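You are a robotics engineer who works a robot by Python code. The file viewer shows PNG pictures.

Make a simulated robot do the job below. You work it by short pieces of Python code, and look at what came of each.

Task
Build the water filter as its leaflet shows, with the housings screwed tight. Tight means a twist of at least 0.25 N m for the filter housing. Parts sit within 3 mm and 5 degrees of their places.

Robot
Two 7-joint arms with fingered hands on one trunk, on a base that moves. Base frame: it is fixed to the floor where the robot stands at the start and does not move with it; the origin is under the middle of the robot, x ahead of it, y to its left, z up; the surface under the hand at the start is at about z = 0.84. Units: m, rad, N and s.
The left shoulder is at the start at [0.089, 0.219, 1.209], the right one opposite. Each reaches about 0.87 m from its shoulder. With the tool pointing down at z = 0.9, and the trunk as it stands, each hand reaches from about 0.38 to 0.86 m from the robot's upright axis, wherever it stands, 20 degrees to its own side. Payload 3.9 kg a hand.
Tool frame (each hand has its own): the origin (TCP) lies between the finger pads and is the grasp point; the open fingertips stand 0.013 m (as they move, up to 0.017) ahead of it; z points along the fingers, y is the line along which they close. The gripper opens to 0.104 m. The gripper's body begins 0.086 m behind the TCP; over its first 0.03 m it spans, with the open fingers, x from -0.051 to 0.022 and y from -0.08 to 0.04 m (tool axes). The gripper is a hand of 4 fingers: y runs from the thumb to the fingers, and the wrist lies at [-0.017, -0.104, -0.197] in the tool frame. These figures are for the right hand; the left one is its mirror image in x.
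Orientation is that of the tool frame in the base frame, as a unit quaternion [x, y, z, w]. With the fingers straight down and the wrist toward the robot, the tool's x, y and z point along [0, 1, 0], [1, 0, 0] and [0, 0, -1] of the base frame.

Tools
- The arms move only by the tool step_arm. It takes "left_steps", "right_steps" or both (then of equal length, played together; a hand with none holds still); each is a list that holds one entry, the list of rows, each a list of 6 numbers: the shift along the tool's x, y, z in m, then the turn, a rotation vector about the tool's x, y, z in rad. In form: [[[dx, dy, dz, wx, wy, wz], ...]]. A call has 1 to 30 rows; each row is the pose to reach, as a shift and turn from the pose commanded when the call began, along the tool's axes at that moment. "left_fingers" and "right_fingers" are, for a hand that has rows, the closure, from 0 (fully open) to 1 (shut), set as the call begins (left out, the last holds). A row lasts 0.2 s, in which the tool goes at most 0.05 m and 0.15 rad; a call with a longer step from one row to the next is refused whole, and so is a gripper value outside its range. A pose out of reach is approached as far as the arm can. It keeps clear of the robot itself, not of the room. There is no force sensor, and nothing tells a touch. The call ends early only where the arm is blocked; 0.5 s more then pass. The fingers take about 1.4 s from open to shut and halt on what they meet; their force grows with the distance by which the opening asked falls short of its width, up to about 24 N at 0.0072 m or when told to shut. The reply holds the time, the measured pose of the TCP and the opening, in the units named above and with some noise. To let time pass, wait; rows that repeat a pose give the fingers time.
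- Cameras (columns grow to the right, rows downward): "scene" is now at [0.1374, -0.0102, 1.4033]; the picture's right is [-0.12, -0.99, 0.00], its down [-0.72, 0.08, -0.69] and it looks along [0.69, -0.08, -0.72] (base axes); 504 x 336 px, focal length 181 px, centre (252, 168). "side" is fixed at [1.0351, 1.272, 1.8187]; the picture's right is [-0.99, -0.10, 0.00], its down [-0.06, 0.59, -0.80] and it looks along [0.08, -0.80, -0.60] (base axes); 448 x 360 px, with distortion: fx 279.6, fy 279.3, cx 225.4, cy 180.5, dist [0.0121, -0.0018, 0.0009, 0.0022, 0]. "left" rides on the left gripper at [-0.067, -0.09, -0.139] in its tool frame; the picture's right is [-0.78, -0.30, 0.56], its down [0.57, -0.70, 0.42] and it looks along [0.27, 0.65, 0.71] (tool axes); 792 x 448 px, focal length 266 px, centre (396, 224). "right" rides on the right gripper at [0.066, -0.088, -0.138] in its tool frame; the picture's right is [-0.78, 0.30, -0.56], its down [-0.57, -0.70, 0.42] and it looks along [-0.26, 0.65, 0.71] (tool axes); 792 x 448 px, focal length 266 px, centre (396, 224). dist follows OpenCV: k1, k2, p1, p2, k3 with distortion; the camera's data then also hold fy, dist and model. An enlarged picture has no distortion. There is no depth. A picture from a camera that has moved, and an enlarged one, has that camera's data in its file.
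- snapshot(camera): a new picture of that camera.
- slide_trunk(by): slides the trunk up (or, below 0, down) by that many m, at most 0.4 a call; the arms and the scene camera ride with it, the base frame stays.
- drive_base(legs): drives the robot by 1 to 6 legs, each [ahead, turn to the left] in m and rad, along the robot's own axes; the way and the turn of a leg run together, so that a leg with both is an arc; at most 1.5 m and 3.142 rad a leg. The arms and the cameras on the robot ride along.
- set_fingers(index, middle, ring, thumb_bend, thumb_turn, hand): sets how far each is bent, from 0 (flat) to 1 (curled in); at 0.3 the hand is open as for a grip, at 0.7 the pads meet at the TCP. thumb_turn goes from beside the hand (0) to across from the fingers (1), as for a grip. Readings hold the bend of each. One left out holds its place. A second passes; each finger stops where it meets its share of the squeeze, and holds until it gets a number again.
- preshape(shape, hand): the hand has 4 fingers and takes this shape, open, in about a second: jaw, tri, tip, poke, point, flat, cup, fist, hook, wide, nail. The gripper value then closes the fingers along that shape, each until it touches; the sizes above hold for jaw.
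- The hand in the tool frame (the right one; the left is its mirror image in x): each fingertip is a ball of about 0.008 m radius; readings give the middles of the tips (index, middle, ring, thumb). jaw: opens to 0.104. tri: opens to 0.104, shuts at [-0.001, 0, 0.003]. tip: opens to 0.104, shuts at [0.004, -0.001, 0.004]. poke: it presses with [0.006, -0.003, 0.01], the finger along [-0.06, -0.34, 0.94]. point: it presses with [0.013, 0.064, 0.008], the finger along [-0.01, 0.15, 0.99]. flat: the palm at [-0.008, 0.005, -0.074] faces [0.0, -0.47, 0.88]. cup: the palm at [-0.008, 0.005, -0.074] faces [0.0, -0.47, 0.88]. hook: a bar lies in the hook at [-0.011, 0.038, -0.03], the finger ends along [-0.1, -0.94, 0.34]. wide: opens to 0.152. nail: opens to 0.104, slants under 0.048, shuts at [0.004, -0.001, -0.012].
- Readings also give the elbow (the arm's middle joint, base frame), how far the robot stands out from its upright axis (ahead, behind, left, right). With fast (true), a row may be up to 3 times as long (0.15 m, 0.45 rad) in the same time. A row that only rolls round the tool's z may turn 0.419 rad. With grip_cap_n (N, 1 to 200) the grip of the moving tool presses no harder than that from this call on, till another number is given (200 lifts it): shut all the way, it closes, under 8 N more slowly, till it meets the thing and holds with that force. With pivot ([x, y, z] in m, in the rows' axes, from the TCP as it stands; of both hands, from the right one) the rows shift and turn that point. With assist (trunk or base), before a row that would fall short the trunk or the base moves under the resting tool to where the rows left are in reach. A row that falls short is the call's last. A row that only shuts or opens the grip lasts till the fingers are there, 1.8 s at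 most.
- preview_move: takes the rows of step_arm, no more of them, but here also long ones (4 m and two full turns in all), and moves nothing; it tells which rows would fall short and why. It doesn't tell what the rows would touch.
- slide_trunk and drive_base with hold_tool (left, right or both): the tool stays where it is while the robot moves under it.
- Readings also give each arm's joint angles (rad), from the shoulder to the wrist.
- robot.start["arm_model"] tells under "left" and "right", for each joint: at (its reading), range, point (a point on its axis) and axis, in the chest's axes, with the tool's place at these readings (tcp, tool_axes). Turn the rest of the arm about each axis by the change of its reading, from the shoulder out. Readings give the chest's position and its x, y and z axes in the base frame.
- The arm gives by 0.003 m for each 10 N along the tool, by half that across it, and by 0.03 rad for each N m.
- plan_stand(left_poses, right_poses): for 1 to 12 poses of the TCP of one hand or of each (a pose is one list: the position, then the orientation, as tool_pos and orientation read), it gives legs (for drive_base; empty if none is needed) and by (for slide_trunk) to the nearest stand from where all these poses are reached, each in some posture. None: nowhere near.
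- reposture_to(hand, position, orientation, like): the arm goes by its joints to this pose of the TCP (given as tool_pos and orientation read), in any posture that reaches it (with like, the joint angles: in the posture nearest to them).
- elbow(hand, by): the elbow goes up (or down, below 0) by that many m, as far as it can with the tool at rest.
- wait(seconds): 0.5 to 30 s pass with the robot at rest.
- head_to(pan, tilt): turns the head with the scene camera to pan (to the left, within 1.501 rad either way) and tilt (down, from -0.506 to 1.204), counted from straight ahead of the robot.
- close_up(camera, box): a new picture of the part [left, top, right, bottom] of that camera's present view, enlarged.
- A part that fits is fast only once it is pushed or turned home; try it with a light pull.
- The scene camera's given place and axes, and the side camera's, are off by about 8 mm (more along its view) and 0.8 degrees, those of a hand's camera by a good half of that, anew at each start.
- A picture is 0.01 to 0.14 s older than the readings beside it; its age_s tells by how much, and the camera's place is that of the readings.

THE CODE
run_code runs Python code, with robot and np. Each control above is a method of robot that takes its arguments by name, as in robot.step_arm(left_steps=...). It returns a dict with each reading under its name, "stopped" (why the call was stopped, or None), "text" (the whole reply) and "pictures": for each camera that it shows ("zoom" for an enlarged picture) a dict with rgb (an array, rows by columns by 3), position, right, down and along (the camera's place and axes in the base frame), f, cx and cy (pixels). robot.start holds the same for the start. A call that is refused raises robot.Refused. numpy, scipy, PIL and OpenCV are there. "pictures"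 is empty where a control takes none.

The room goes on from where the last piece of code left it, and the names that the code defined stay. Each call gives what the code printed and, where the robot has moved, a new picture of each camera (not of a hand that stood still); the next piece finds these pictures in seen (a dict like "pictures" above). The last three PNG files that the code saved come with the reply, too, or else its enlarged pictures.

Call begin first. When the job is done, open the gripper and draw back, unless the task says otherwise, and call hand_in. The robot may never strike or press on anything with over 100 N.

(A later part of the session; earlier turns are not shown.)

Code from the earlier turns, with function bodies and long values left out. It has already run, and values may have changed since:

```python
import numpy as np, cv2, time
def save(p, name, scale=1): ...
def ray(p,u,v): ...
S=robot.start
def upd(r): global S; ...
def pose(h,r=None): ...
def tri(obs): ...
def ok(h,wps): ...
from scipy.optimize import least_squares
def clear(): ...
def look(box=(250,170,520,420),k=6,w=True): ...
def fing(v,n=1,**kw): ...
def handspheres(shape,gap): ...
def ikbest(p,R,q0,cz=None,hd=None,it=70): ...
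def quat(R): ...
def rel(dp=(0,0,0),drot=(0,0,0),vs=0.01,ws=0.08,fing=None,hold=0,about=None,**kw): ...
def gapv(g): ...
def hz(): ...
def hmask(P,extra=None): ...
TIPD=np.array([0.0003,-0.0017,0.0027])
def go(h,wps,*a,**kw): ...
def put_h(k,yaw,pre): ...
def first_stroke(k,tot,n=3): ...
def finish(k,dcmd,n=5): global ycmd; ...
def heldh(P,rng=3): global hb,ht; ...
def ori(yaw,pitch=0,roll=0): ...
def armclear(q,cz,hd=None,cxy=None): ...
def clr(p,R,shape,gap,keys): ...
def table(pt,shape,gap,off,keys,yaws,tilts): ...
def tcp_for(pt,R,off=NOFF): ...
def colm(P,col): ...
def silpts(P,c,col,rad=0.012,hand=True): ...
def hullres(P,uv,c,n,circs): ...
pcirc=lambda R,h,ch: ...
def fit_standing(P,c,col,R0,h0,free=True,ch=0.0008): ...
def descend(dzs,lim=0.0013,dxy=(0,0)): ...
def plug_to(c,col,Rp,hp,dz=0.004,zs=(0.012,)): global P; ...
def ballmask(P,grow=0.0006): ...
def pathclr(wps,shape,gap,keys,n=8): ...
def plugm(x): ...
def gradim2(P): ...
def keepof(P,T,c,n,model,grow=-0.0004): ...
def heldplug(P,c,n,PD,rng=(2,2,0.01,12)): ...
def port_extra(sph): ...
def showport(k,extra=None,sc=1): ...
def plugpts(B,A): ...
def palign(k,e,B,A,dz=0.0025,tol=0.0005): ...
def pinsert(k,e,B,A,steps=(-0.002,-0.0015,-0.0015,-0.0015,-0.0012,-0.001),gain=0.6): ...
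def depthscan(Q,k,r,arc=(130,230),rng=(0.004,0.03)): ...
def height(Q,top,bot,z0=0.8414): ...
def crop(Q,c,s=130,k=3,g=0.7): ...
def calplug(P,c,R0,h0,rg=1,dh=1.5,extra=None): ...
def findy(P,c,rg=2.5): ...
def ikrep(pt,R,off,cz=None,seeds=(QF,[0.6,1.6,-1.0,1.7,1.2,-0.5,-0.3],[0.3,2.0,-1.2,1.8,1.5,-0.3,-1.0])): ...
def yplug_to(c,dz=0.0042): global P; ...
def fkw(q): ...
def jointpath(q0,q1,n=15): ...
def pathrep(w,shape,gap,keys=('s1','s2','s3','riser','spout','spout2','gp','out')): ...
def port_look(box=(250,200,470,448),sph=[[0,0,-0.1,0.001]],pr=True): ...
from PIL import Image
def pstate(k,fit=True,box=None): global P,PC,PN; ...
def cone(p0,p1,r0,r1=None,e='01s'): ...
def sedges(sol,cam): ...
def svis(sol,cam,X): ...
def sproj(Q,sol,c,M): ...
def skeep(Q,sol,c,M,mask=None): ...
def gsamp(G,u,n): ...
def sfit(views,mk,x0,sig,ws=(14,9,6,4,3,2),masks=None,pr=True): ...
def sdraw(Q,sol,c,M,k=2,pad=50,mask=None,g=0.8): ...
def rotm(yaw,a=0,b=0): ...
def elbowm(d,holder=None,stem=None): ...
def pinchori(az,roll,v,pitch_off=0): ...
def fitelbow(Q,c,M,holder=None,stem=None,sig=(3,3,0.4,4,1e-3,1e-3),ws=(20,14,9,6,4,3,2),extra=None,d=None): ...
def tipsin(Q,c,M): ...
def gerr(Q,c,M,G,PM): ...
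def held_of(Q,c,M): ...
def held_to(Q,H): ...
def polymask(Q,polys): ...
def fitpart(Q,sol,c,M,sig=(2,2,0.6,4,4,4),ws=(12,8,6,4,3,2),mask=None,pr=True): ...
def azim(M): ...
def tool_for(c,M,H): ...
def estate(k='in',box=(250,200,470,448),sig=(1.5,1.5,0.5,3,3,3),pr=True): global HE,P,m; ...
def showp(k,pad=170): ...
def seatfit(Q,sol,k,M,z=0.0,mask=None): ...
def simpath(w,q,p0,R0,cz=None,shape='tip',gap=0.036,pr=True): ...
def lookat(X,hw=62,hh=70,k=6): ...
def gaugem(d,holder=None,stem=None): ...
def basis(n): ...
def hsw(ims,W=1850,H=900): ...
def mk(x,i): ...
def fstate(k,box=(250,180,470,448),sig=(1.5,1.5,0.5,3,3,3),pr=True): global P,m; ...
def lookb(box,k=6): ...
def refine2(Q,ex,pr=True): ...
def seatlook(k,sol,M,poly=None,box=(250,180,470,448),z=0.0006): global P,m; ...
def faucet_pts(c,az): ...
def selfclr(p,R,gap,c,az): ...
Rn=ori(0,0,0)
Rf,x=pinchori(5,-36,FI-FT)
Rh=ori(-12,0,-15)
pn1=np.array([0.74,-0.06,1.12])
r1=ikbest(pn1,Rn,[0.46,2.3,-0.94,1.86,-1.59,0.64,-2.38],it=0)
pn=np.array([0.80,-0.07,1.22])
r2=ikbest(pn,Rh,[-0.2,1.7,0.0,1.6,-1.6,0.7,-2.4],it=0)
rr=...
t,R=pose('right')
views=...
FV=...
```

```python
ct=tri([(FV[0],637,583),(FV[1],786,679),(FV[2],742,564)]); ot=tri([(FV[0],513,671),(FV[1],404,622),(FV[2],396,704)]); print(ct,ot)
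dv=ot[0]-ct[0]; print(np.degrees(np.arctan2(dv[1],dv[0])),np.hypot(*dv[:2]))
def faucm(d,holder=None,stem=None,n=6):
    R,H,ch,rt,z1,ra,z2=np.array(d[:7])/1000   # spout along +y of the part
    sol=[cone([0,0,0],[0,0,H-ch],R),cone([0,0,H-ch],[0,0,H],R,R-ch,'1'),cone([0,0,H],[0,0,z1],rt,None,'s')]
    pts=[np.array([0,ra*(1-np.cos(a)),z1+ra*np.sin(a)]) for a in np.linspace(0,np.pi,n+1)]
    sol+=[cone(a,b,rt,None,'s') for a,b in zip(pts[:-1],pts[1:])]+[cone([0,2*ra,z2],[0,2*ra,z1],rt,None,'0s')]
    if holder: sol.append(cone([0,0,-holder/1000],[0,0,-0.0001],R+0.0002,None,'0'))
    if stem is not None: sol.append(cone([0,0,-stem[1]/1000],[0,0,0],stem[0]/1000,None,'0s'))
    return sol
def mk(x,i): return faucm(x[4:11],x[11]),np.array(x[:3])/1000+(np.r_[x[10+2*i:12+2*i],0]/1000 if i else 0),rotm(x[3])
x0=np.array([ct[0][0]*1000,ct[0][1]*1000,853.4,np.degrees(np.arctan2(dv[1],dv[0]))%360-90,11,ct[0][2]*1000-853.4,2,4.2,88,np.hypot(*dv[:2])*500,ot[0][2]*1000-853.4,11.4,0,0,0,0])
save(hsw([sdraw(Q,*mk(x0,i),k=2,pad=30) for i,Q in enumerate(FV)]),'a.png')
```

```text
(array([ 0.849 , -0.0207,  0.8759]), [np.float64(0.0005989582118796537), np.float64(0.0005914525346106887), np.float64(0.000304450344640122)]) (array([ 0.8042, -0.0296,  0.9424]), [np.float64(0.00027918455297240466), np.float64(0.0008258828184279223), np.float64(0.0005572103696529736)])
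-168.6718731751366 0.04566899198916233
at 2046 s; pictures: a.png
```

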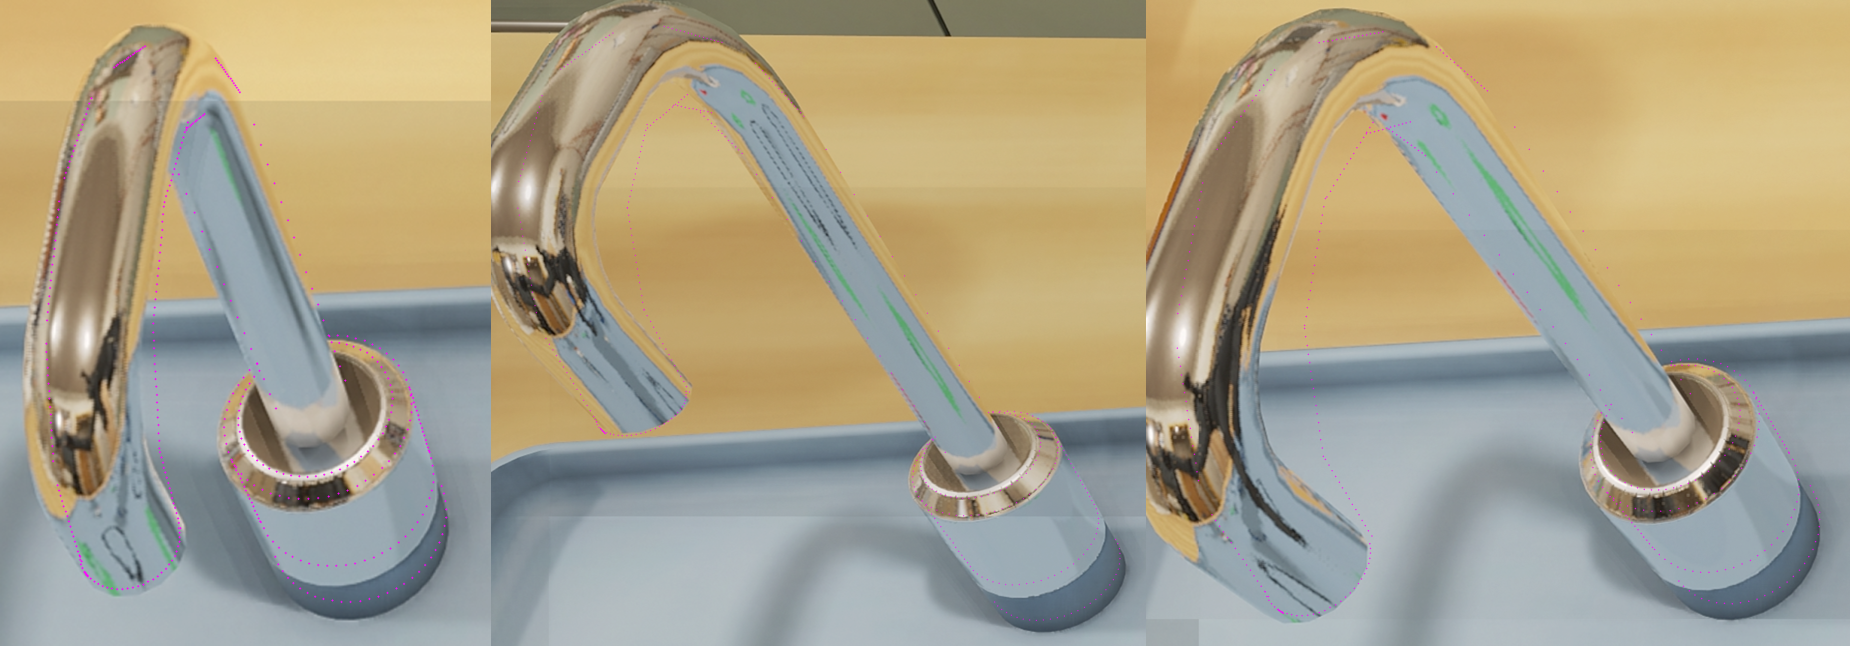

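```python
x0=np.array([847.3,-21.0,853.4,101.5,11,26,2,4.2,97,22.3,89.5,11.4,0,0,0,0]); sg=[3,3,0.1,3,1,3,0.7,0.4,4,2,4,1.5,0.8,0.8,0.8,0.8]
xf=sfit(FV,mk,x0,sg,ws=(14,9,6,4,3,2))
save(hsw([sdraw(Q,*mk(xf,i),k=2,pad=30) for i,Q in enumerate(FV)]),'a.png')
save(sdraw(FV[2],*mk(xf,2),k=2,pad=30),'b.png')
```

```text
sfit n 1251 inl 0.96 [846.85 -21.76 853.43 101.76  11.17  26.33   3.11   3.87  97.19  22.42  90.39  11.07  -0.28  -0.62  -0.17   0.34]
at 2046 s; pictures: a.png, b.png
```

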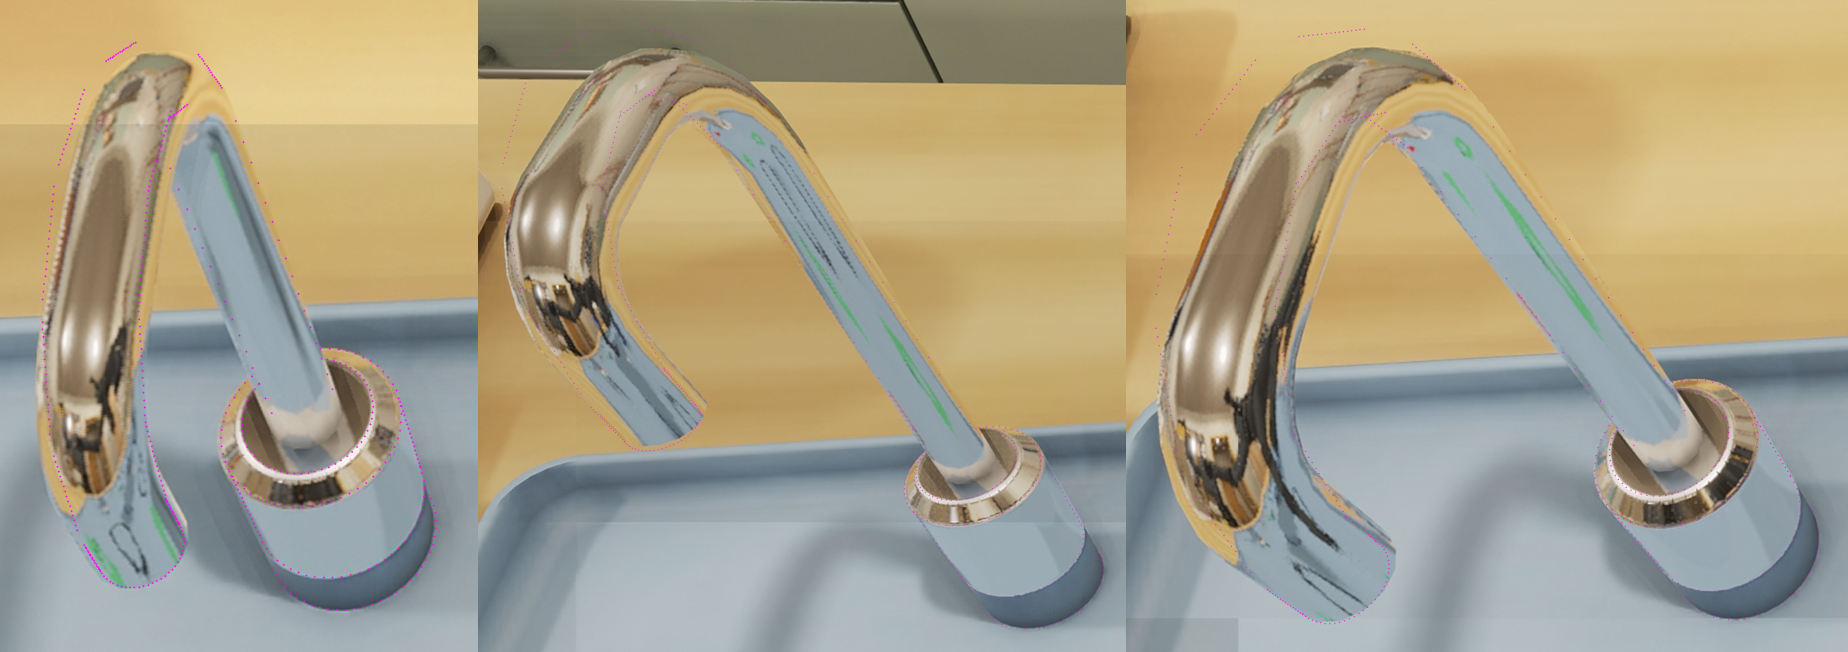

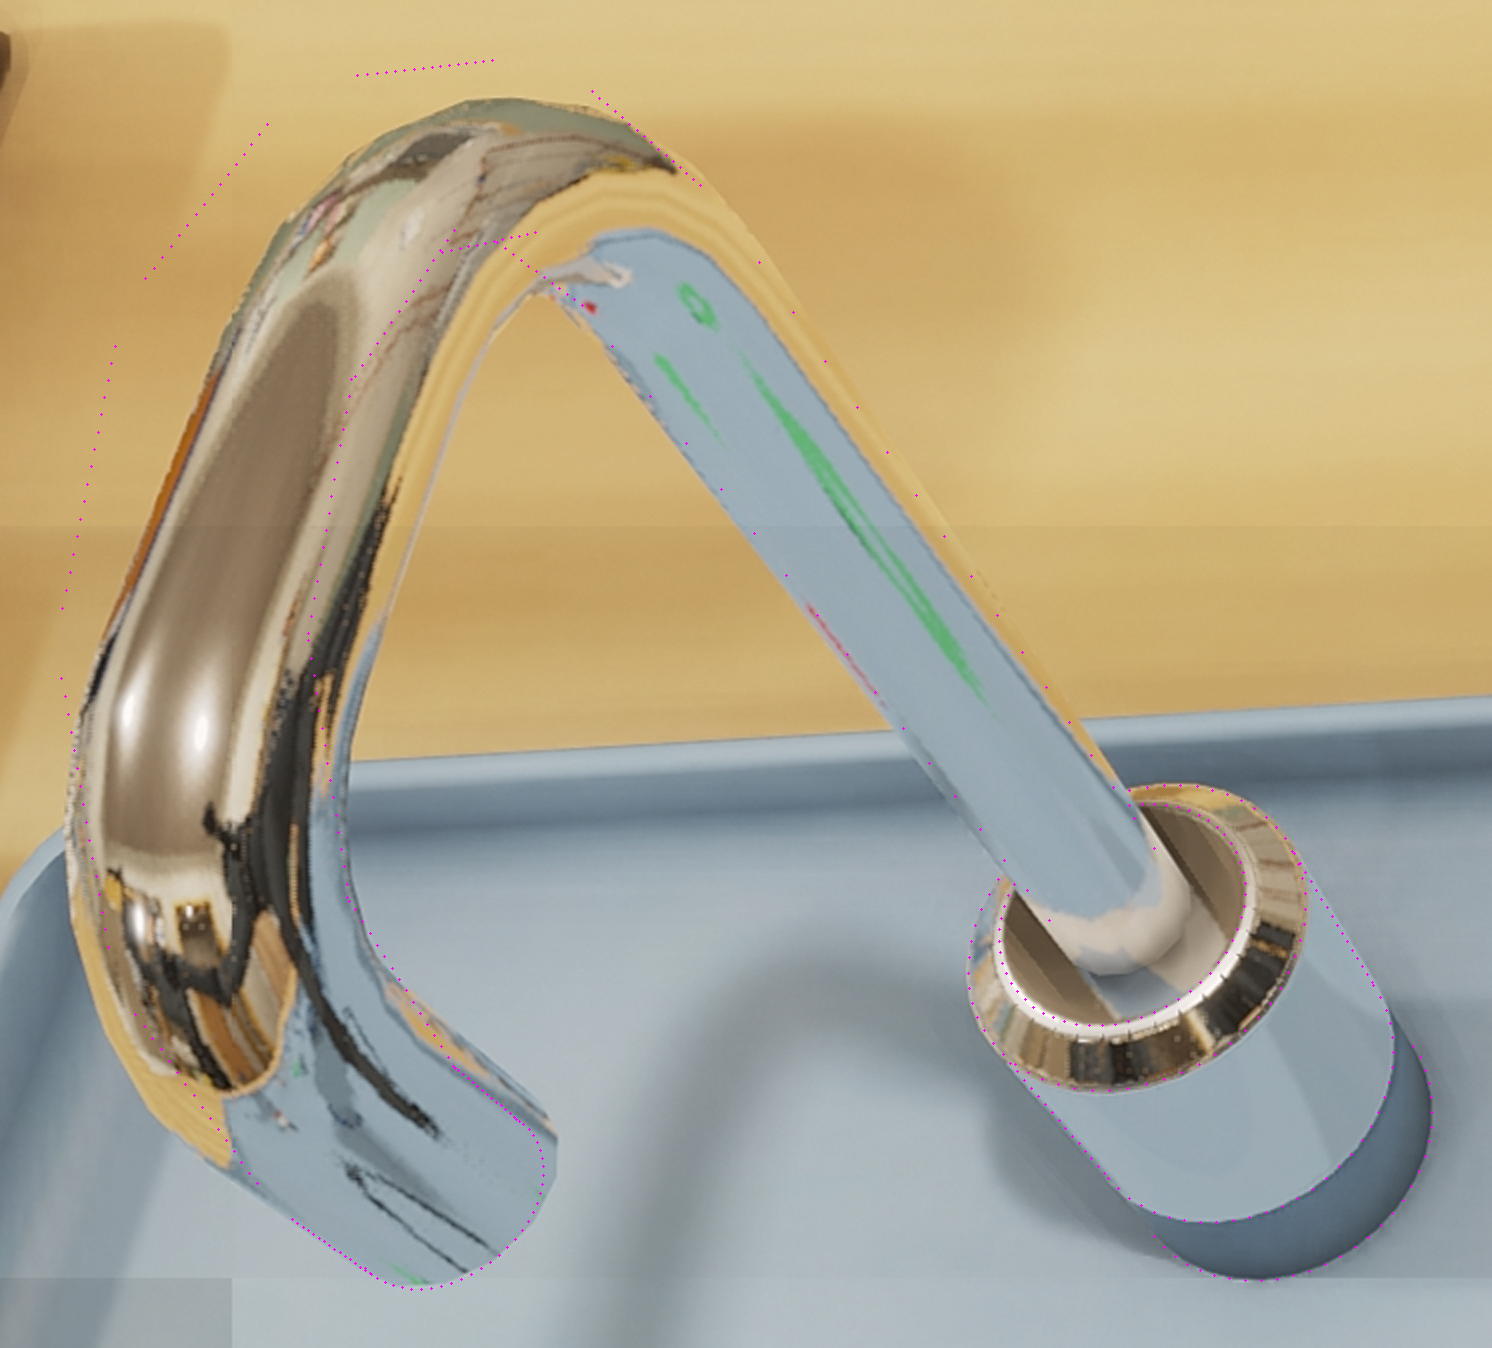

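```python
def faucm(d,holder=None,stem=None,n=3):
    R,H,ch,rt,zt,L,z2,rc=np.array(d[:8])/1000   # spout along +y of the part
    sol=[cone([0,0,0],[0,0,H-ch],R),cone([0,0,H-ch],[0,0,H],R,R-ch,'1'),cone([0,0,H],[0,0,zt-rc],rt,None,'s')]
    A=np.linspace(0,np.pi/2,n+1)
    pts=[np.array([0,rc*(1-np.cos(a)),zt-rc+rc*np.sin(a)]) for a in A]+[np.array([0,L-rc+rc*np.sin(a),zt-rc+rc*np.cos(a)]) for a in A]
    sol+=[cone(a,b,rt,None,'s') for a,b in zip(pts[:-1],pts[1:])]+[cone([0,L,z2],[0,L,zt-rc],rt,None,'0s')]
    if holder: sol.append(cone([0,0,-holder/1000],[0,0,-0.0001],R+0.0002,None,'0'))
    if stem is not None: sol.append(cone([0,0,-stem[1]/1000],[0,0,0],stem[0]/1000,None,'0s'))
    return sol
def mk(x,i): return faucm(x[4:12],x[12]),np.array(x[:3])/1000+(np.r_[x[11+2*i:13+2*i],0]/1000 if i else 0),rotm(x[3])
x0=np.array([846.85,-21.76,853.43,101.7,11.17,26.3,3.1,4.2,114.5,44.8,90.4,13,11.1,-0.28,-0.62,-0.17,0.34]); sg=[1,1,0.1,2,0.5,1,0.5,0.4,3,1.5,2,3,1,0.5,0.5,0.5,0.5]
xf=sfit(FV,mk,x0,sg,ws=(16,12,9,6,4,3,2))
save(hsw([sdraw(Q,*mk(xf,i),k=2,pad=30) for i,Q in enumerate(FV)]),'a.png')
save(sdraw(FV[1],*mk(xf,1),k=2,pad=30),'b.png')
```

```text
sfit n 1320 inl 0.96 [846.77 -21.74 853.45 100.72  11.17  26.35   3.18   3.76 114.05  44.38  89.28  11.46  11.04  -0.06  -0.67  -0.17   0.22]
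at 2046 s; pictures: a.png, b.png
```

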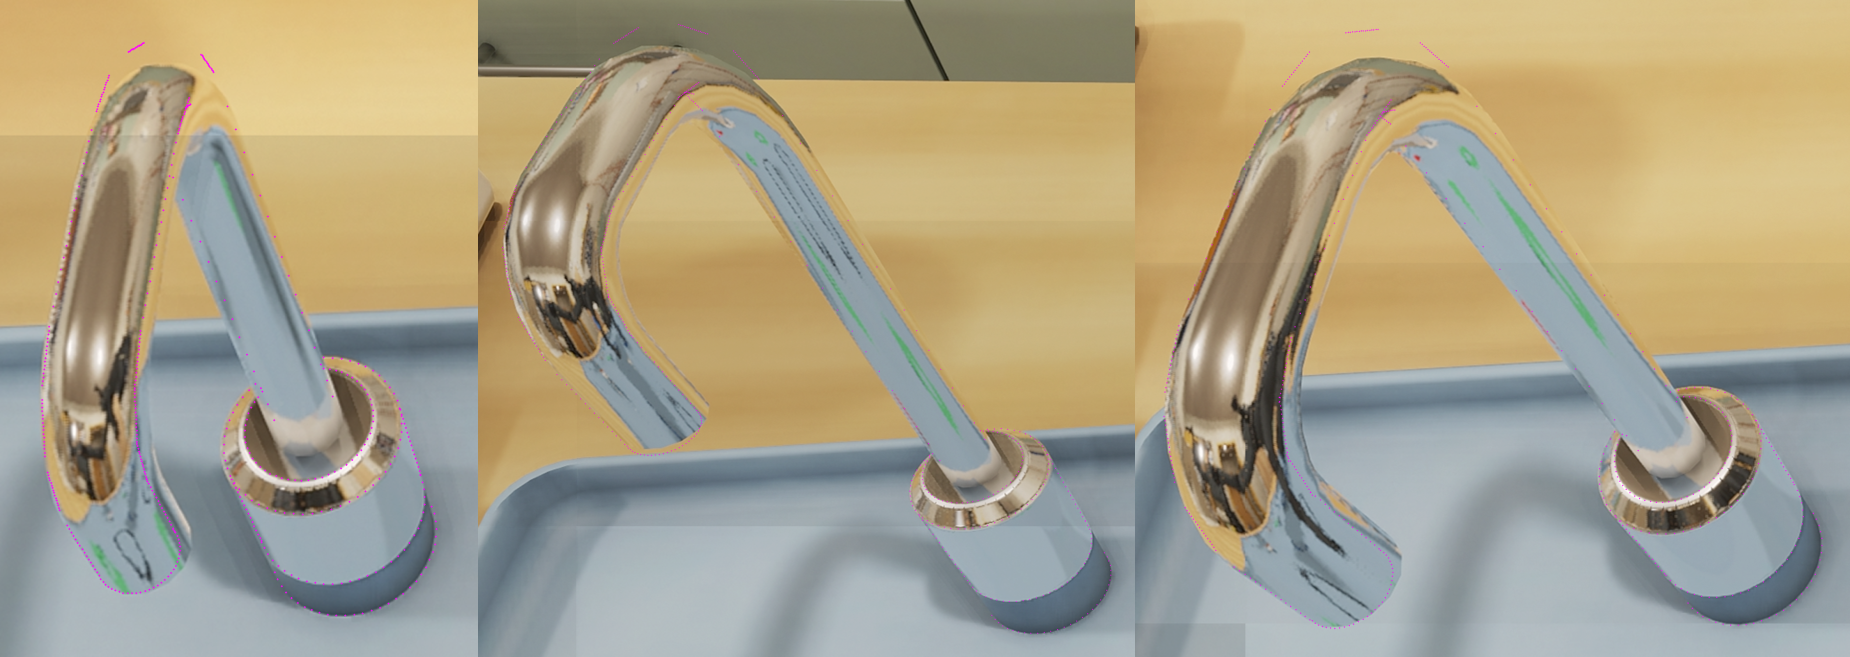

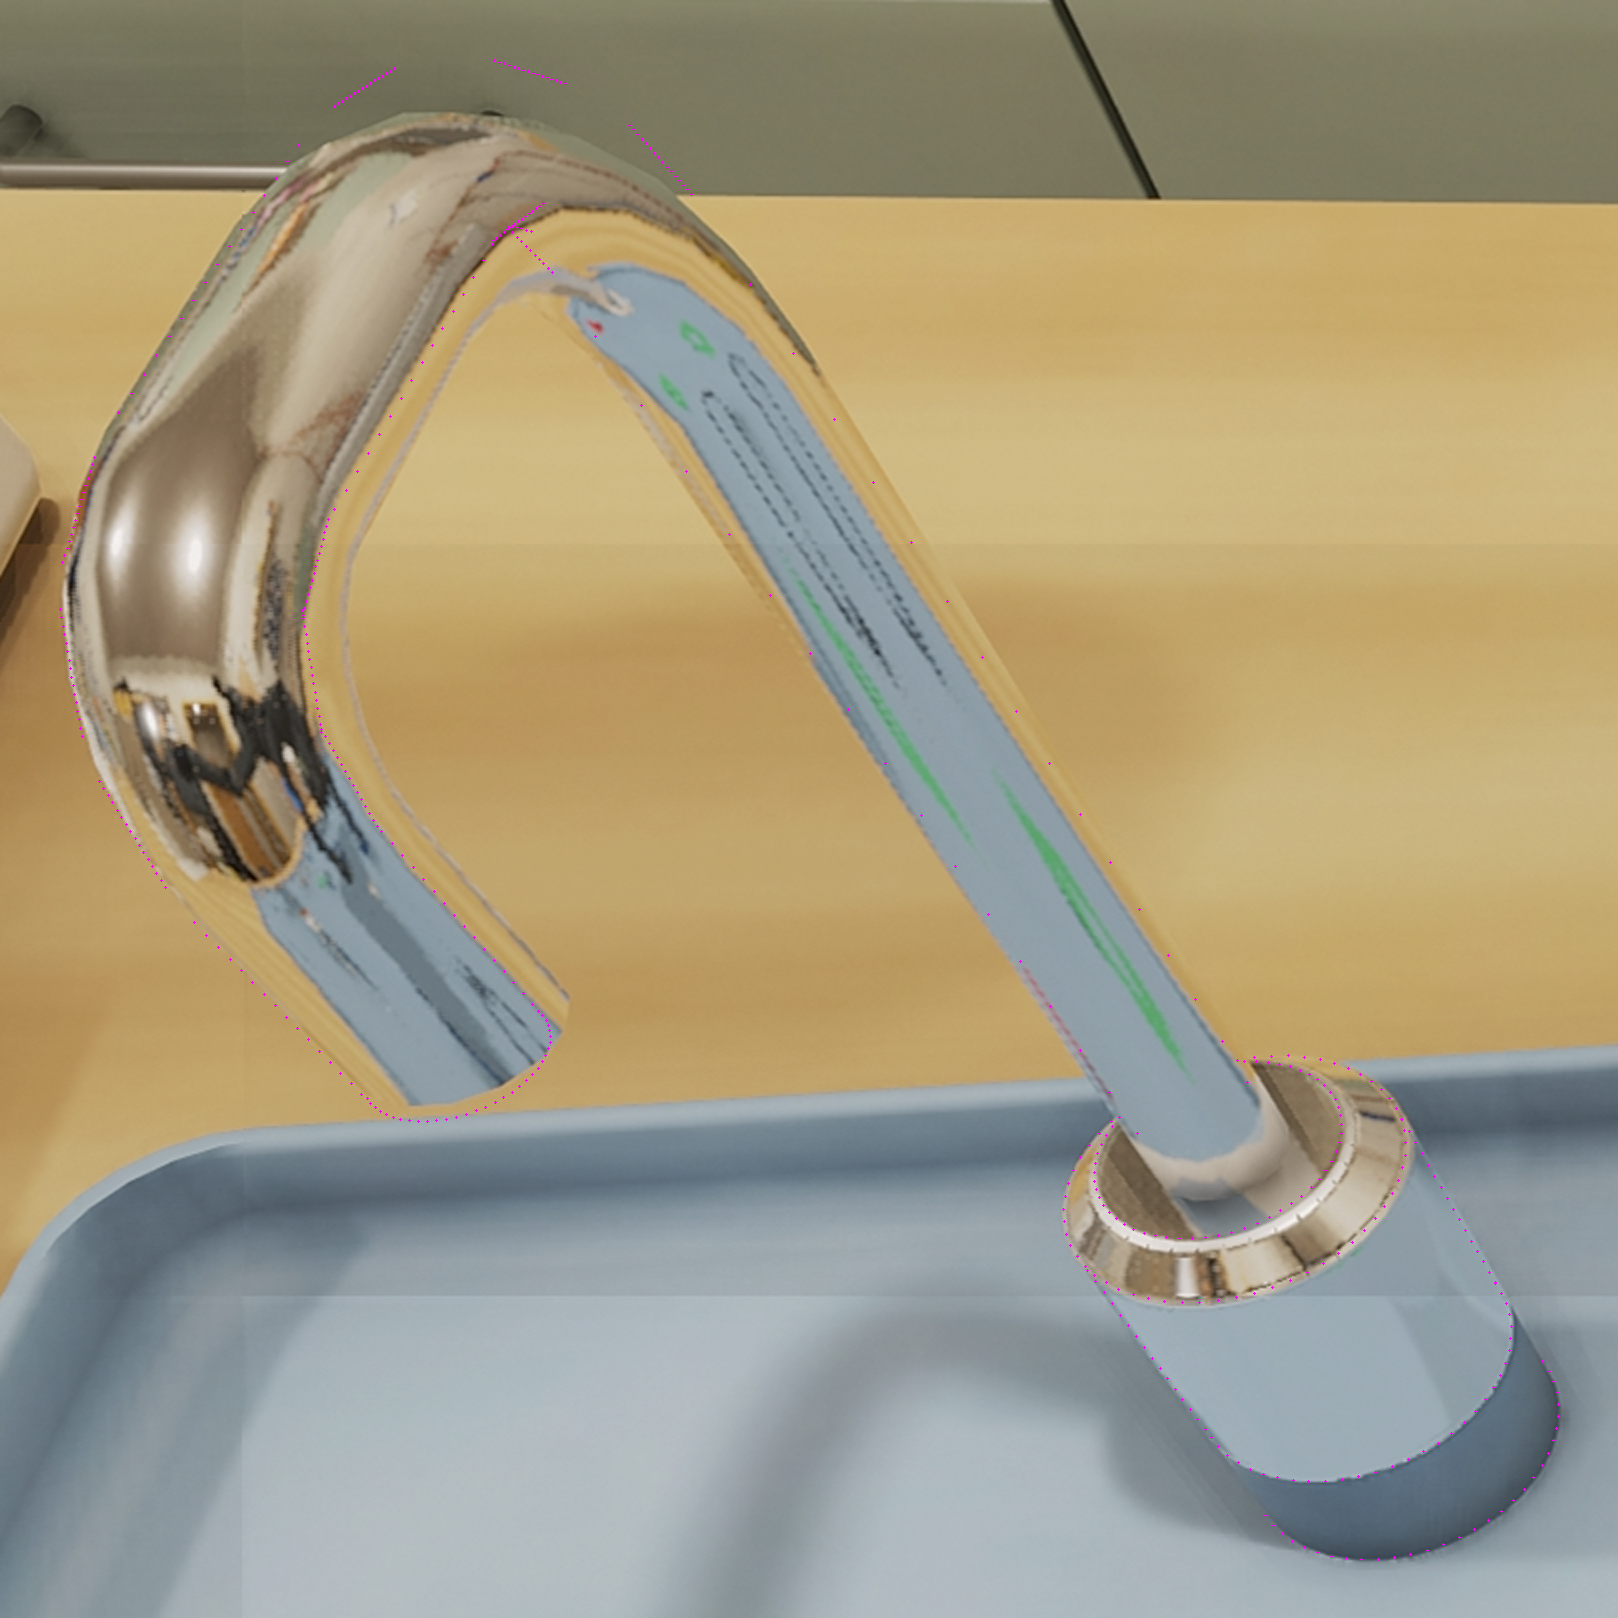

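```python
def neckpts(d,n=4):
    R,H,ch,rt,zt,L,z2,r1,r2=np.array(d[:9])/1000; A=np.linspace(0,np.pi/2,n+1)
    return [np.array([0,0,H])]+[np.array([0,r1*(1-np.cos(a)),zt-r1+r1*np.sin(a)]) for a in A]+[np.array([0,L-r2+r2*np.sin(a),zt-r2+r2*np.cos(a)]) for a in A]+[np.array([0,L,z2])]
def faucm(d,holder=None,stem=None):
    R,H,ch,rt=np.array(d[:4])/1000; pts=neckpts(d)
    sol=[cone([0,0,0],[0,0,H-ch],R),cone([0,0,H-ch],[0,0,H],R,R-ch,'1')]+[cone(a,b,rt,None,'s') for a,b in zip(pts[:-2],pts[1:-1])]+[cone(pts[-2],pts[-1],rt,None,'1s')]
    if holder: sol.append(cone([0,0,-holder/1000],[0,0,-0.0001],R+0.0002,None,'0'))
    if stem is not None: sol.append(cone([0,0,-stem[1]/1000],[0,0,0],stem[0]/1000,None,'0s'))
    return sol
def croplo(Q,sol,c,M,pad):
    u=sproj(Q,sol,c,M)[0][skeep(Q,sol,c,M)]; return np.maximum(u.min(0)-pad,0).astype(int)
# outline points clicked in the last two enlarged pictures (x2 crops)
def faucm_old(d,holder):
    R,H,ch,rt,zt,L,z2,rc=np.array(d[:8])/1000
    sol=[cone([0,0,0],[0,0,H-ch],R),cone([0,0,H-ch],[0,0,H],R,R-ch,'1'),cone([0,0,H],[0,0,zt-rc],rt,None,'s')]
    A=np.linspace(0,np.pi/2,4)
    pts=[np.array([0,rc*(1-np.cos(a)),zt-rc+rc*np.sin(a)]) for a in A]+[np.array([0,L-rc+rc*np.sin(a),zt-rc+rc*np.cos(a)]) for a in A]
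    return sol+[cone(a,b,rt,None,'s') for a,b in zip(pts[:-1],pts[1:])]+[cone([0,L,z2],[0,L,zt-rc],rt,None,'0s'),cone([0,0,-holder/1000],[0,0,-0.0001],R+0.0002,None,'0')]
c1=np.array(xf[:3])/1000+np.r_[xf[13:15],0]/1000
lo=croplo(FV[1],faucm_old(xf[4:12],xf[12]),c1,rotm(xf[3]),30)
cl=np.array([(1238,1055),(1060,765),(915,540),(818,374),(750,268),(680,196),(580,138),(490,113),(410,115),(320,145),(265,195),(190,305),(105,440),(75,520),(63,600),(70,680),(100,780),(175,892),(280,1005),(1112,1105),(960,868),(775,598),(690,470),(610,362),(560,310),(520,298),(475,335),(420,435),(370,525),(348,585),(347,660),(365,735),(400,800),(480,895),(565,993)])/2+lo
def res(x):
    pts=np.array(neckpts([11.17,26.35,3.18,x[0],x[1],x[2],x[3],x[4],x[5]],8)); pts=np.vstack([np.linspace(a,b,max(2,int(np.linalg.norm(b-a)/0.0004))) for a,b in zip(pts[:-1],pts[1:])]); X=c1+pts@rotm(x[6]).T; out=[]
    for u,v in cl:
        o,d=ray(FV[1],u,v); out.append(np.linalg.norm(np.cross(X-o,d),axis=1).min()*1000-x[0])
    return np.r_[out,(x[3]-89.5)/3,(x[6]-101.6)/1.0,(x[2]-44.8)/1.5]
r=least_squares(res,[4.3,113,44.8,89.5,17,13,101.6],diff_step=1e-3); print(r.x,np.abs(r.fun).max(),r.fun.round(1))
FD=np.array([11.17,26.35,3.18,*r.x[:6]])
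def mk(x,i): return faucm(x[4:13],x[13]),np.array(x[:3])/1000+(np.r_[x[12+2*i:14+2*i],0]/1000 if i else 0),rotm(x[3])
x0=np.r_[xf[:3],r.x[6],FD,11.05,xf[13:17]]
save(hsw([sdraw(Q,*mk(x0,i),k=2,pad=30) for i,Q in enumerate(FV)]),'a.png')
save(sdraw(FV[2],*mk(x0,2),k=2,pad=30),'b.png')
```

```text
[  4.2105 113.6928  44.3327  89.4844  18.3431  11.071  101.8373] 0.6085793791727334 [-0.   0.  -0.2  0.   0.1  0.1 -0.1 -0.1 -0.   0.2  0.2  0.2  0.1  0.1  0.1  0.1  0.2  0.   0.1 -0.2 -0.6 -0.5 -0.6 -0.4 -0.3  0.2  0.1  0.1  0.1  0.2  0.2
  0.2  0.2  0.2  0.2 -0.   0.2 -0.3]
at 2046 s; pictures: a.png, b.png
```

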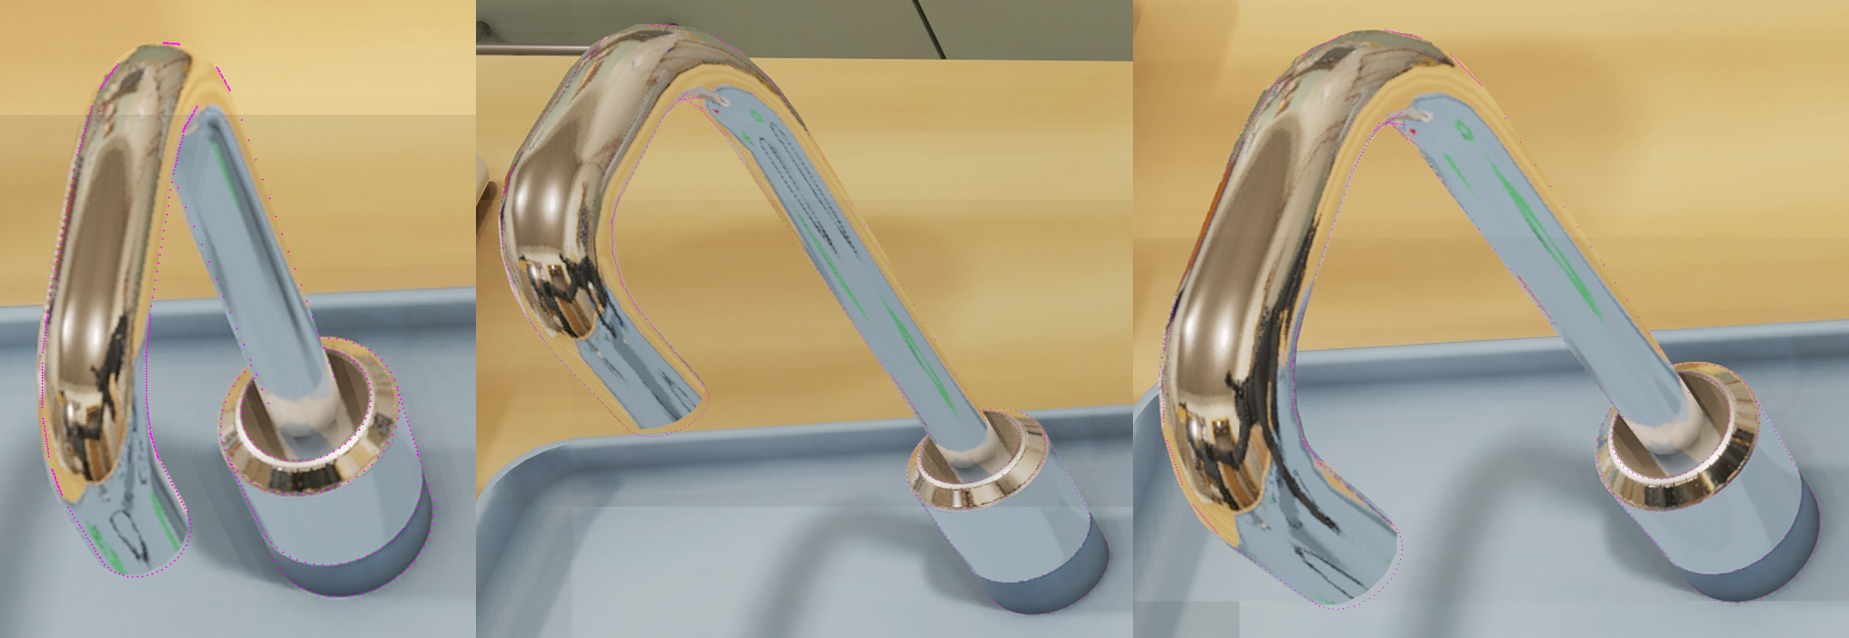

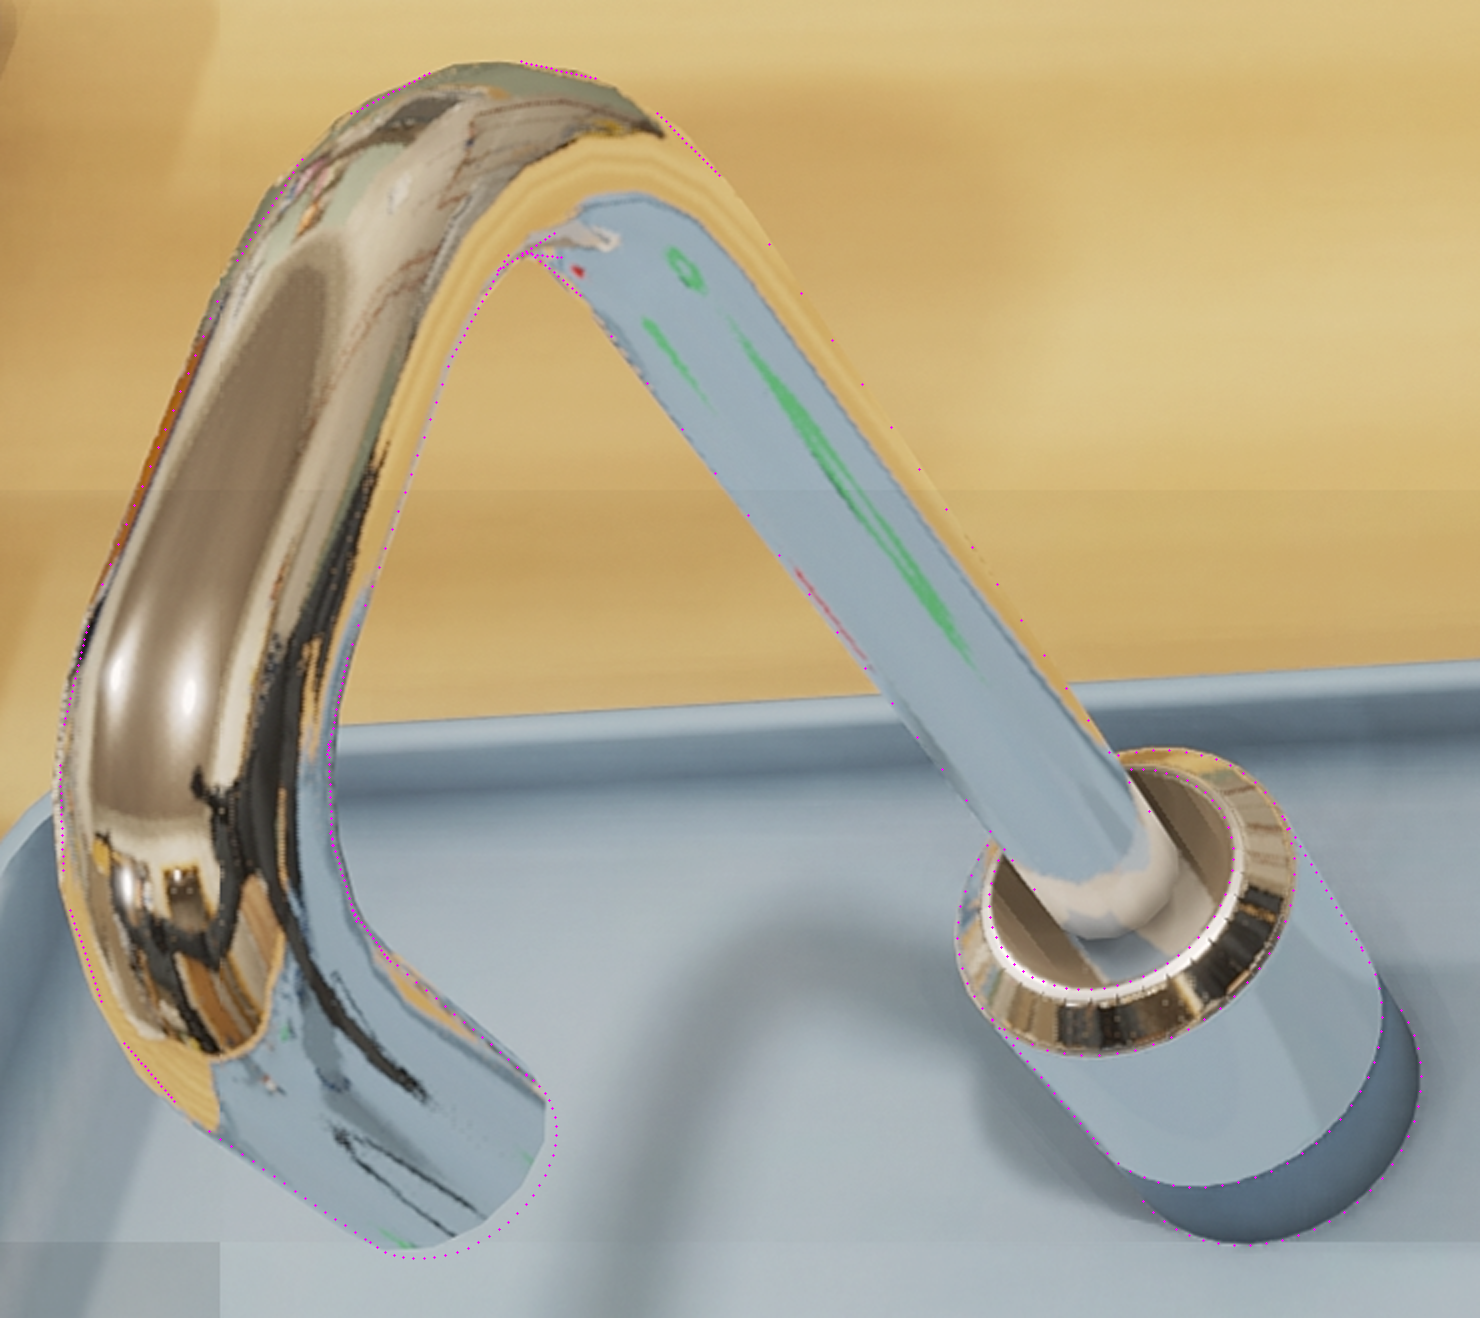

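```python
FD[6]=90.6; Fc=np.array([0.8467,-0.0218,0.8534]); FMt=rotm(101.8); FG=np.array([0,0,0.0145])
def selfclr(p,R,gap,c,M):
    Hs=handspheres('tip',gap); X=p+Hs[:,:3]@R.T; pts=np.array(neckpts(FD)); F=c+np.vstack([np.linspace(a,b,12) for a,b in zip(pts[:-1],pts[1:])])@M.T
    return round(((np.linalg.norm(X[:,None]-F[None],axis=2).min(1)-Hs[:,3]).min()-0.0042)*1000,1),round((X[:,2]-Hs[:,3]).min(),4)
fing(gapv(0.021),3); print(S['right_finger_gap'],np.array(S['right_fingertips'])[[0,3]])
fing(gapv(0.042),3)
FI=np.array([0.0092,0.0165,0.0035])+TIPD; FT=np.array([0.0001,-0.0183,0.003])+TIPD; FM=(FI+FT)/2
Rf,x=pinchori(5,-36,FI-FT); pf=Fc+FG-Rf@FM; print(x,pf)
side=np.array([np.sin(np.radians(5)),-np.cos(np.radians(5)),0])
for s in (0.05,0.035,0.02,0.01,0): print(s,selfclr(pf+side*s+[0,0,s*0.3],Rf,0.042,Fc,FMt))
t,R=pose('right'); w=[(pf+side*0.035+[0,0,0.012],Rf),(pf,Rf)]; simpath(w,S['right_joint angles'],t,R)
if ok('right',w): go('right',w[:1],vs=0.012)
FBOX=(225,130,450,360)
def ffit(Q,c,M,holder=None,sig=(2,2,0.3,2,0.5,0.5),ws=(16,10,6,4,3,2),mask=None,stem=None):
    return fitpart(Q,faucm(FD,holder,stem),c,M,sig=sig,ws=ws,mask=hmask(Q) if mask is None else mask)
Q=look(FBOX,6); m=ffit(Q,Fc,FMt,11.05); e=gerr(Q,m[1],m[2],FG,FM); print(m[1],azim(m[2]),e*1000,tipsin(Q,*m[1:]))
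save(sdraw(Q,*m,pad=170,k=1),'a.png',1.2)
```

```text
0.023 [[ 0.0082  0.0165  0.0043]
 [ 0.     -0.0183  0.0024]]
[-7.2877 -8.0864] [ 0.8486 -0.0296  0.8694]
0.05 (np.float64(43.6), np.float64(0.874))
0.035 (np.float64(31.0), np.float64(0.8695))
0.02 (np.float64(20.4), np.float64(0.865))
0.01 (np.float64(16.0), np.float64(0.862))
0 (np.float64(14.6), np.float64(0.859))
[ 0.852 -0.064  0.881] [-0.3   1.05  0.47  1.17 -1.63  0.86 -2.8 ] m 0.15 dq 0.01 leaf 0.372 hand 0.341 clr 17spout2 el [ 0.42 -0.26  1.05]
[ 0.849 -0.03   0.869] [-0.26  1.05  0.4   1.22 -1.69  0.81 -2.71] m 0.21 dq 0.01 leaf 0.370 hand 0.316 clr -9spout2 el [ 0.42 -0.25  1.05]
right at [ 0.8517 -0.0644  0.8818] err mm [0.1 0.1 0.4] deg [ 0.39 -0.3   0.06] gap 0.0431 t 2050.4
sfit n 540 inl 0.97 [ 0.48  0.6   0.49 -0.65  0.29 -0.17]
[ 0.8472 -0.0212  0.8539] 101.14713144920283 [  3.3271 -35.3379  12.7408] [array([-40.6, -25.3,  26.3]), array([-29.6,  32.6,  29.3])]
at 2051 s; pictures: scene, right, side, a.png
```

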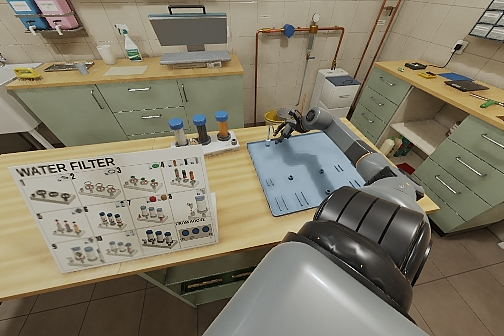

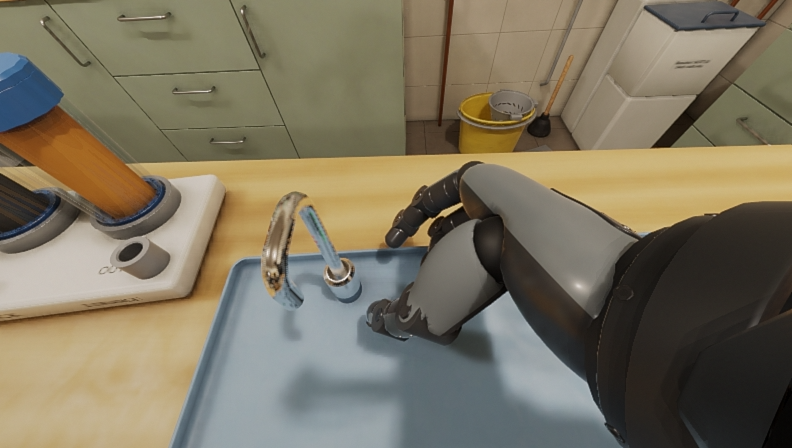

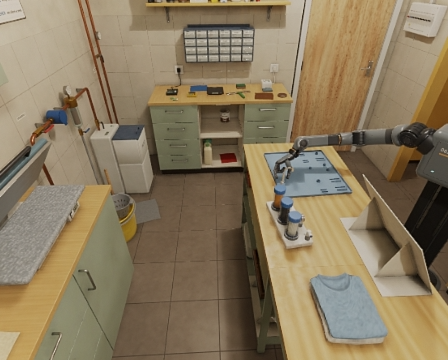

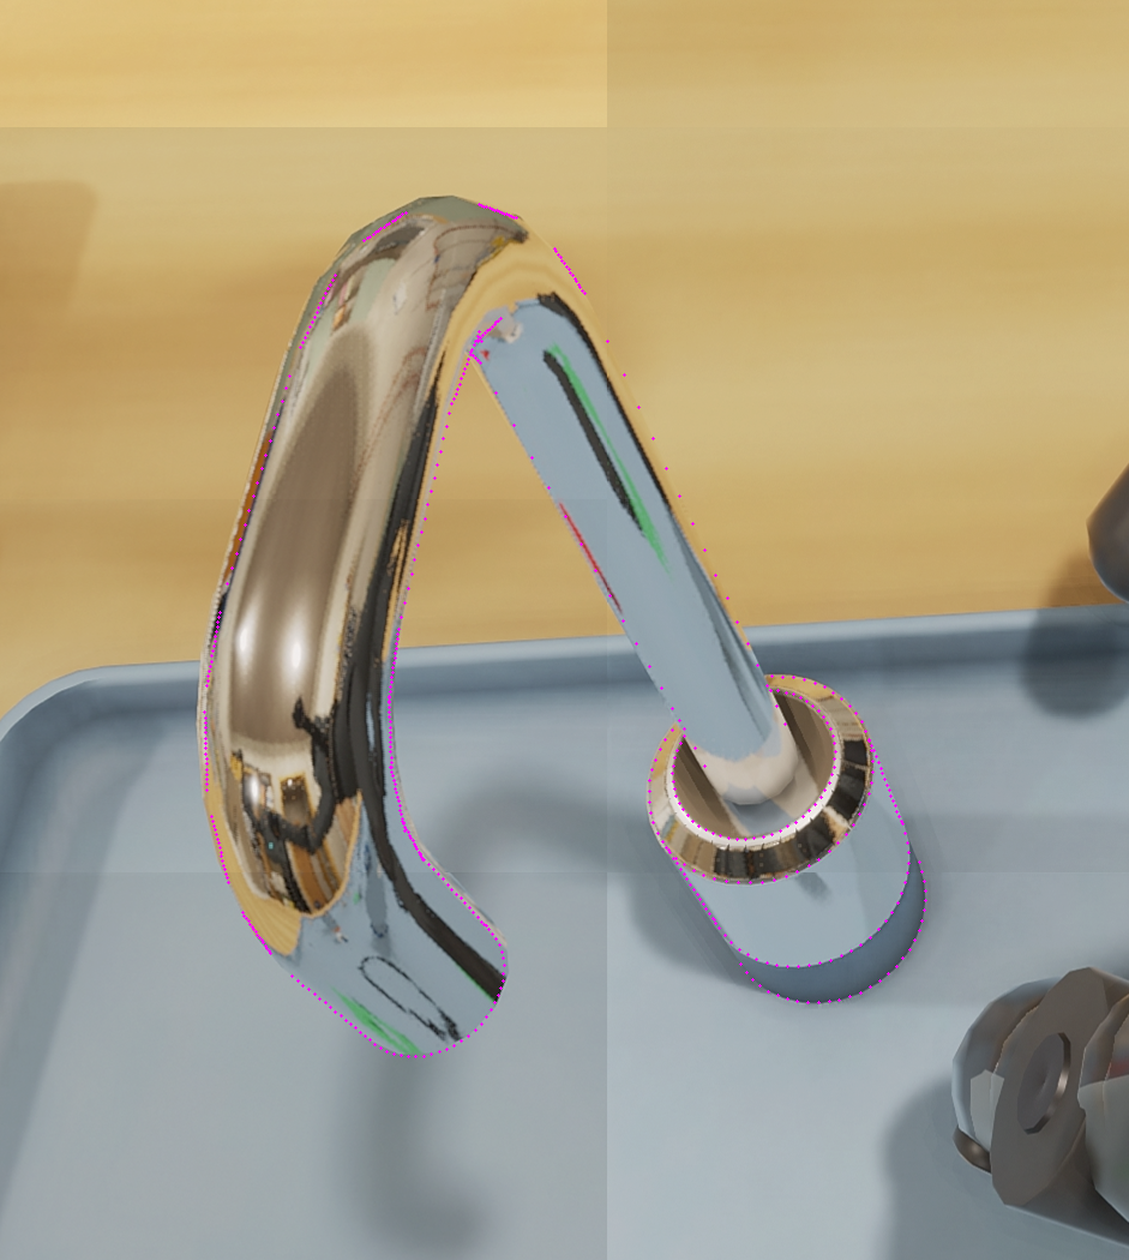

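```python
rel(-e,vs=0.005)
for i in range(4):
    Q=look(FBOX,6); m=ffit(Q,Fc,FMt,None); e=gerr(Q,m[1],m[2],FG,FM); print('err',(e*1000).round(1),azim(m[2]),tipsin(Q,*m[1:]))
    if np.linalg.norm(e)<0.0012 and abs(e@side)<0.0005: break
    rel(-e*0.8,vs=0.004)
save(sdraw(Q,*m,pad=170,k=1),'a.png',1.2)
```

```text
sfit n 411 inl 0.94 [ 0.2   1.35 -0.98 -1.21  0.68 -0.15]
err [-0.2  0.3  0.6] 100.59642431032671 [array([ -4.8, -28.7,  14. ]), array([ 5.7, 29.3, 16.9])]
at 2053 s; pictures: scene, right, side, a.png
```

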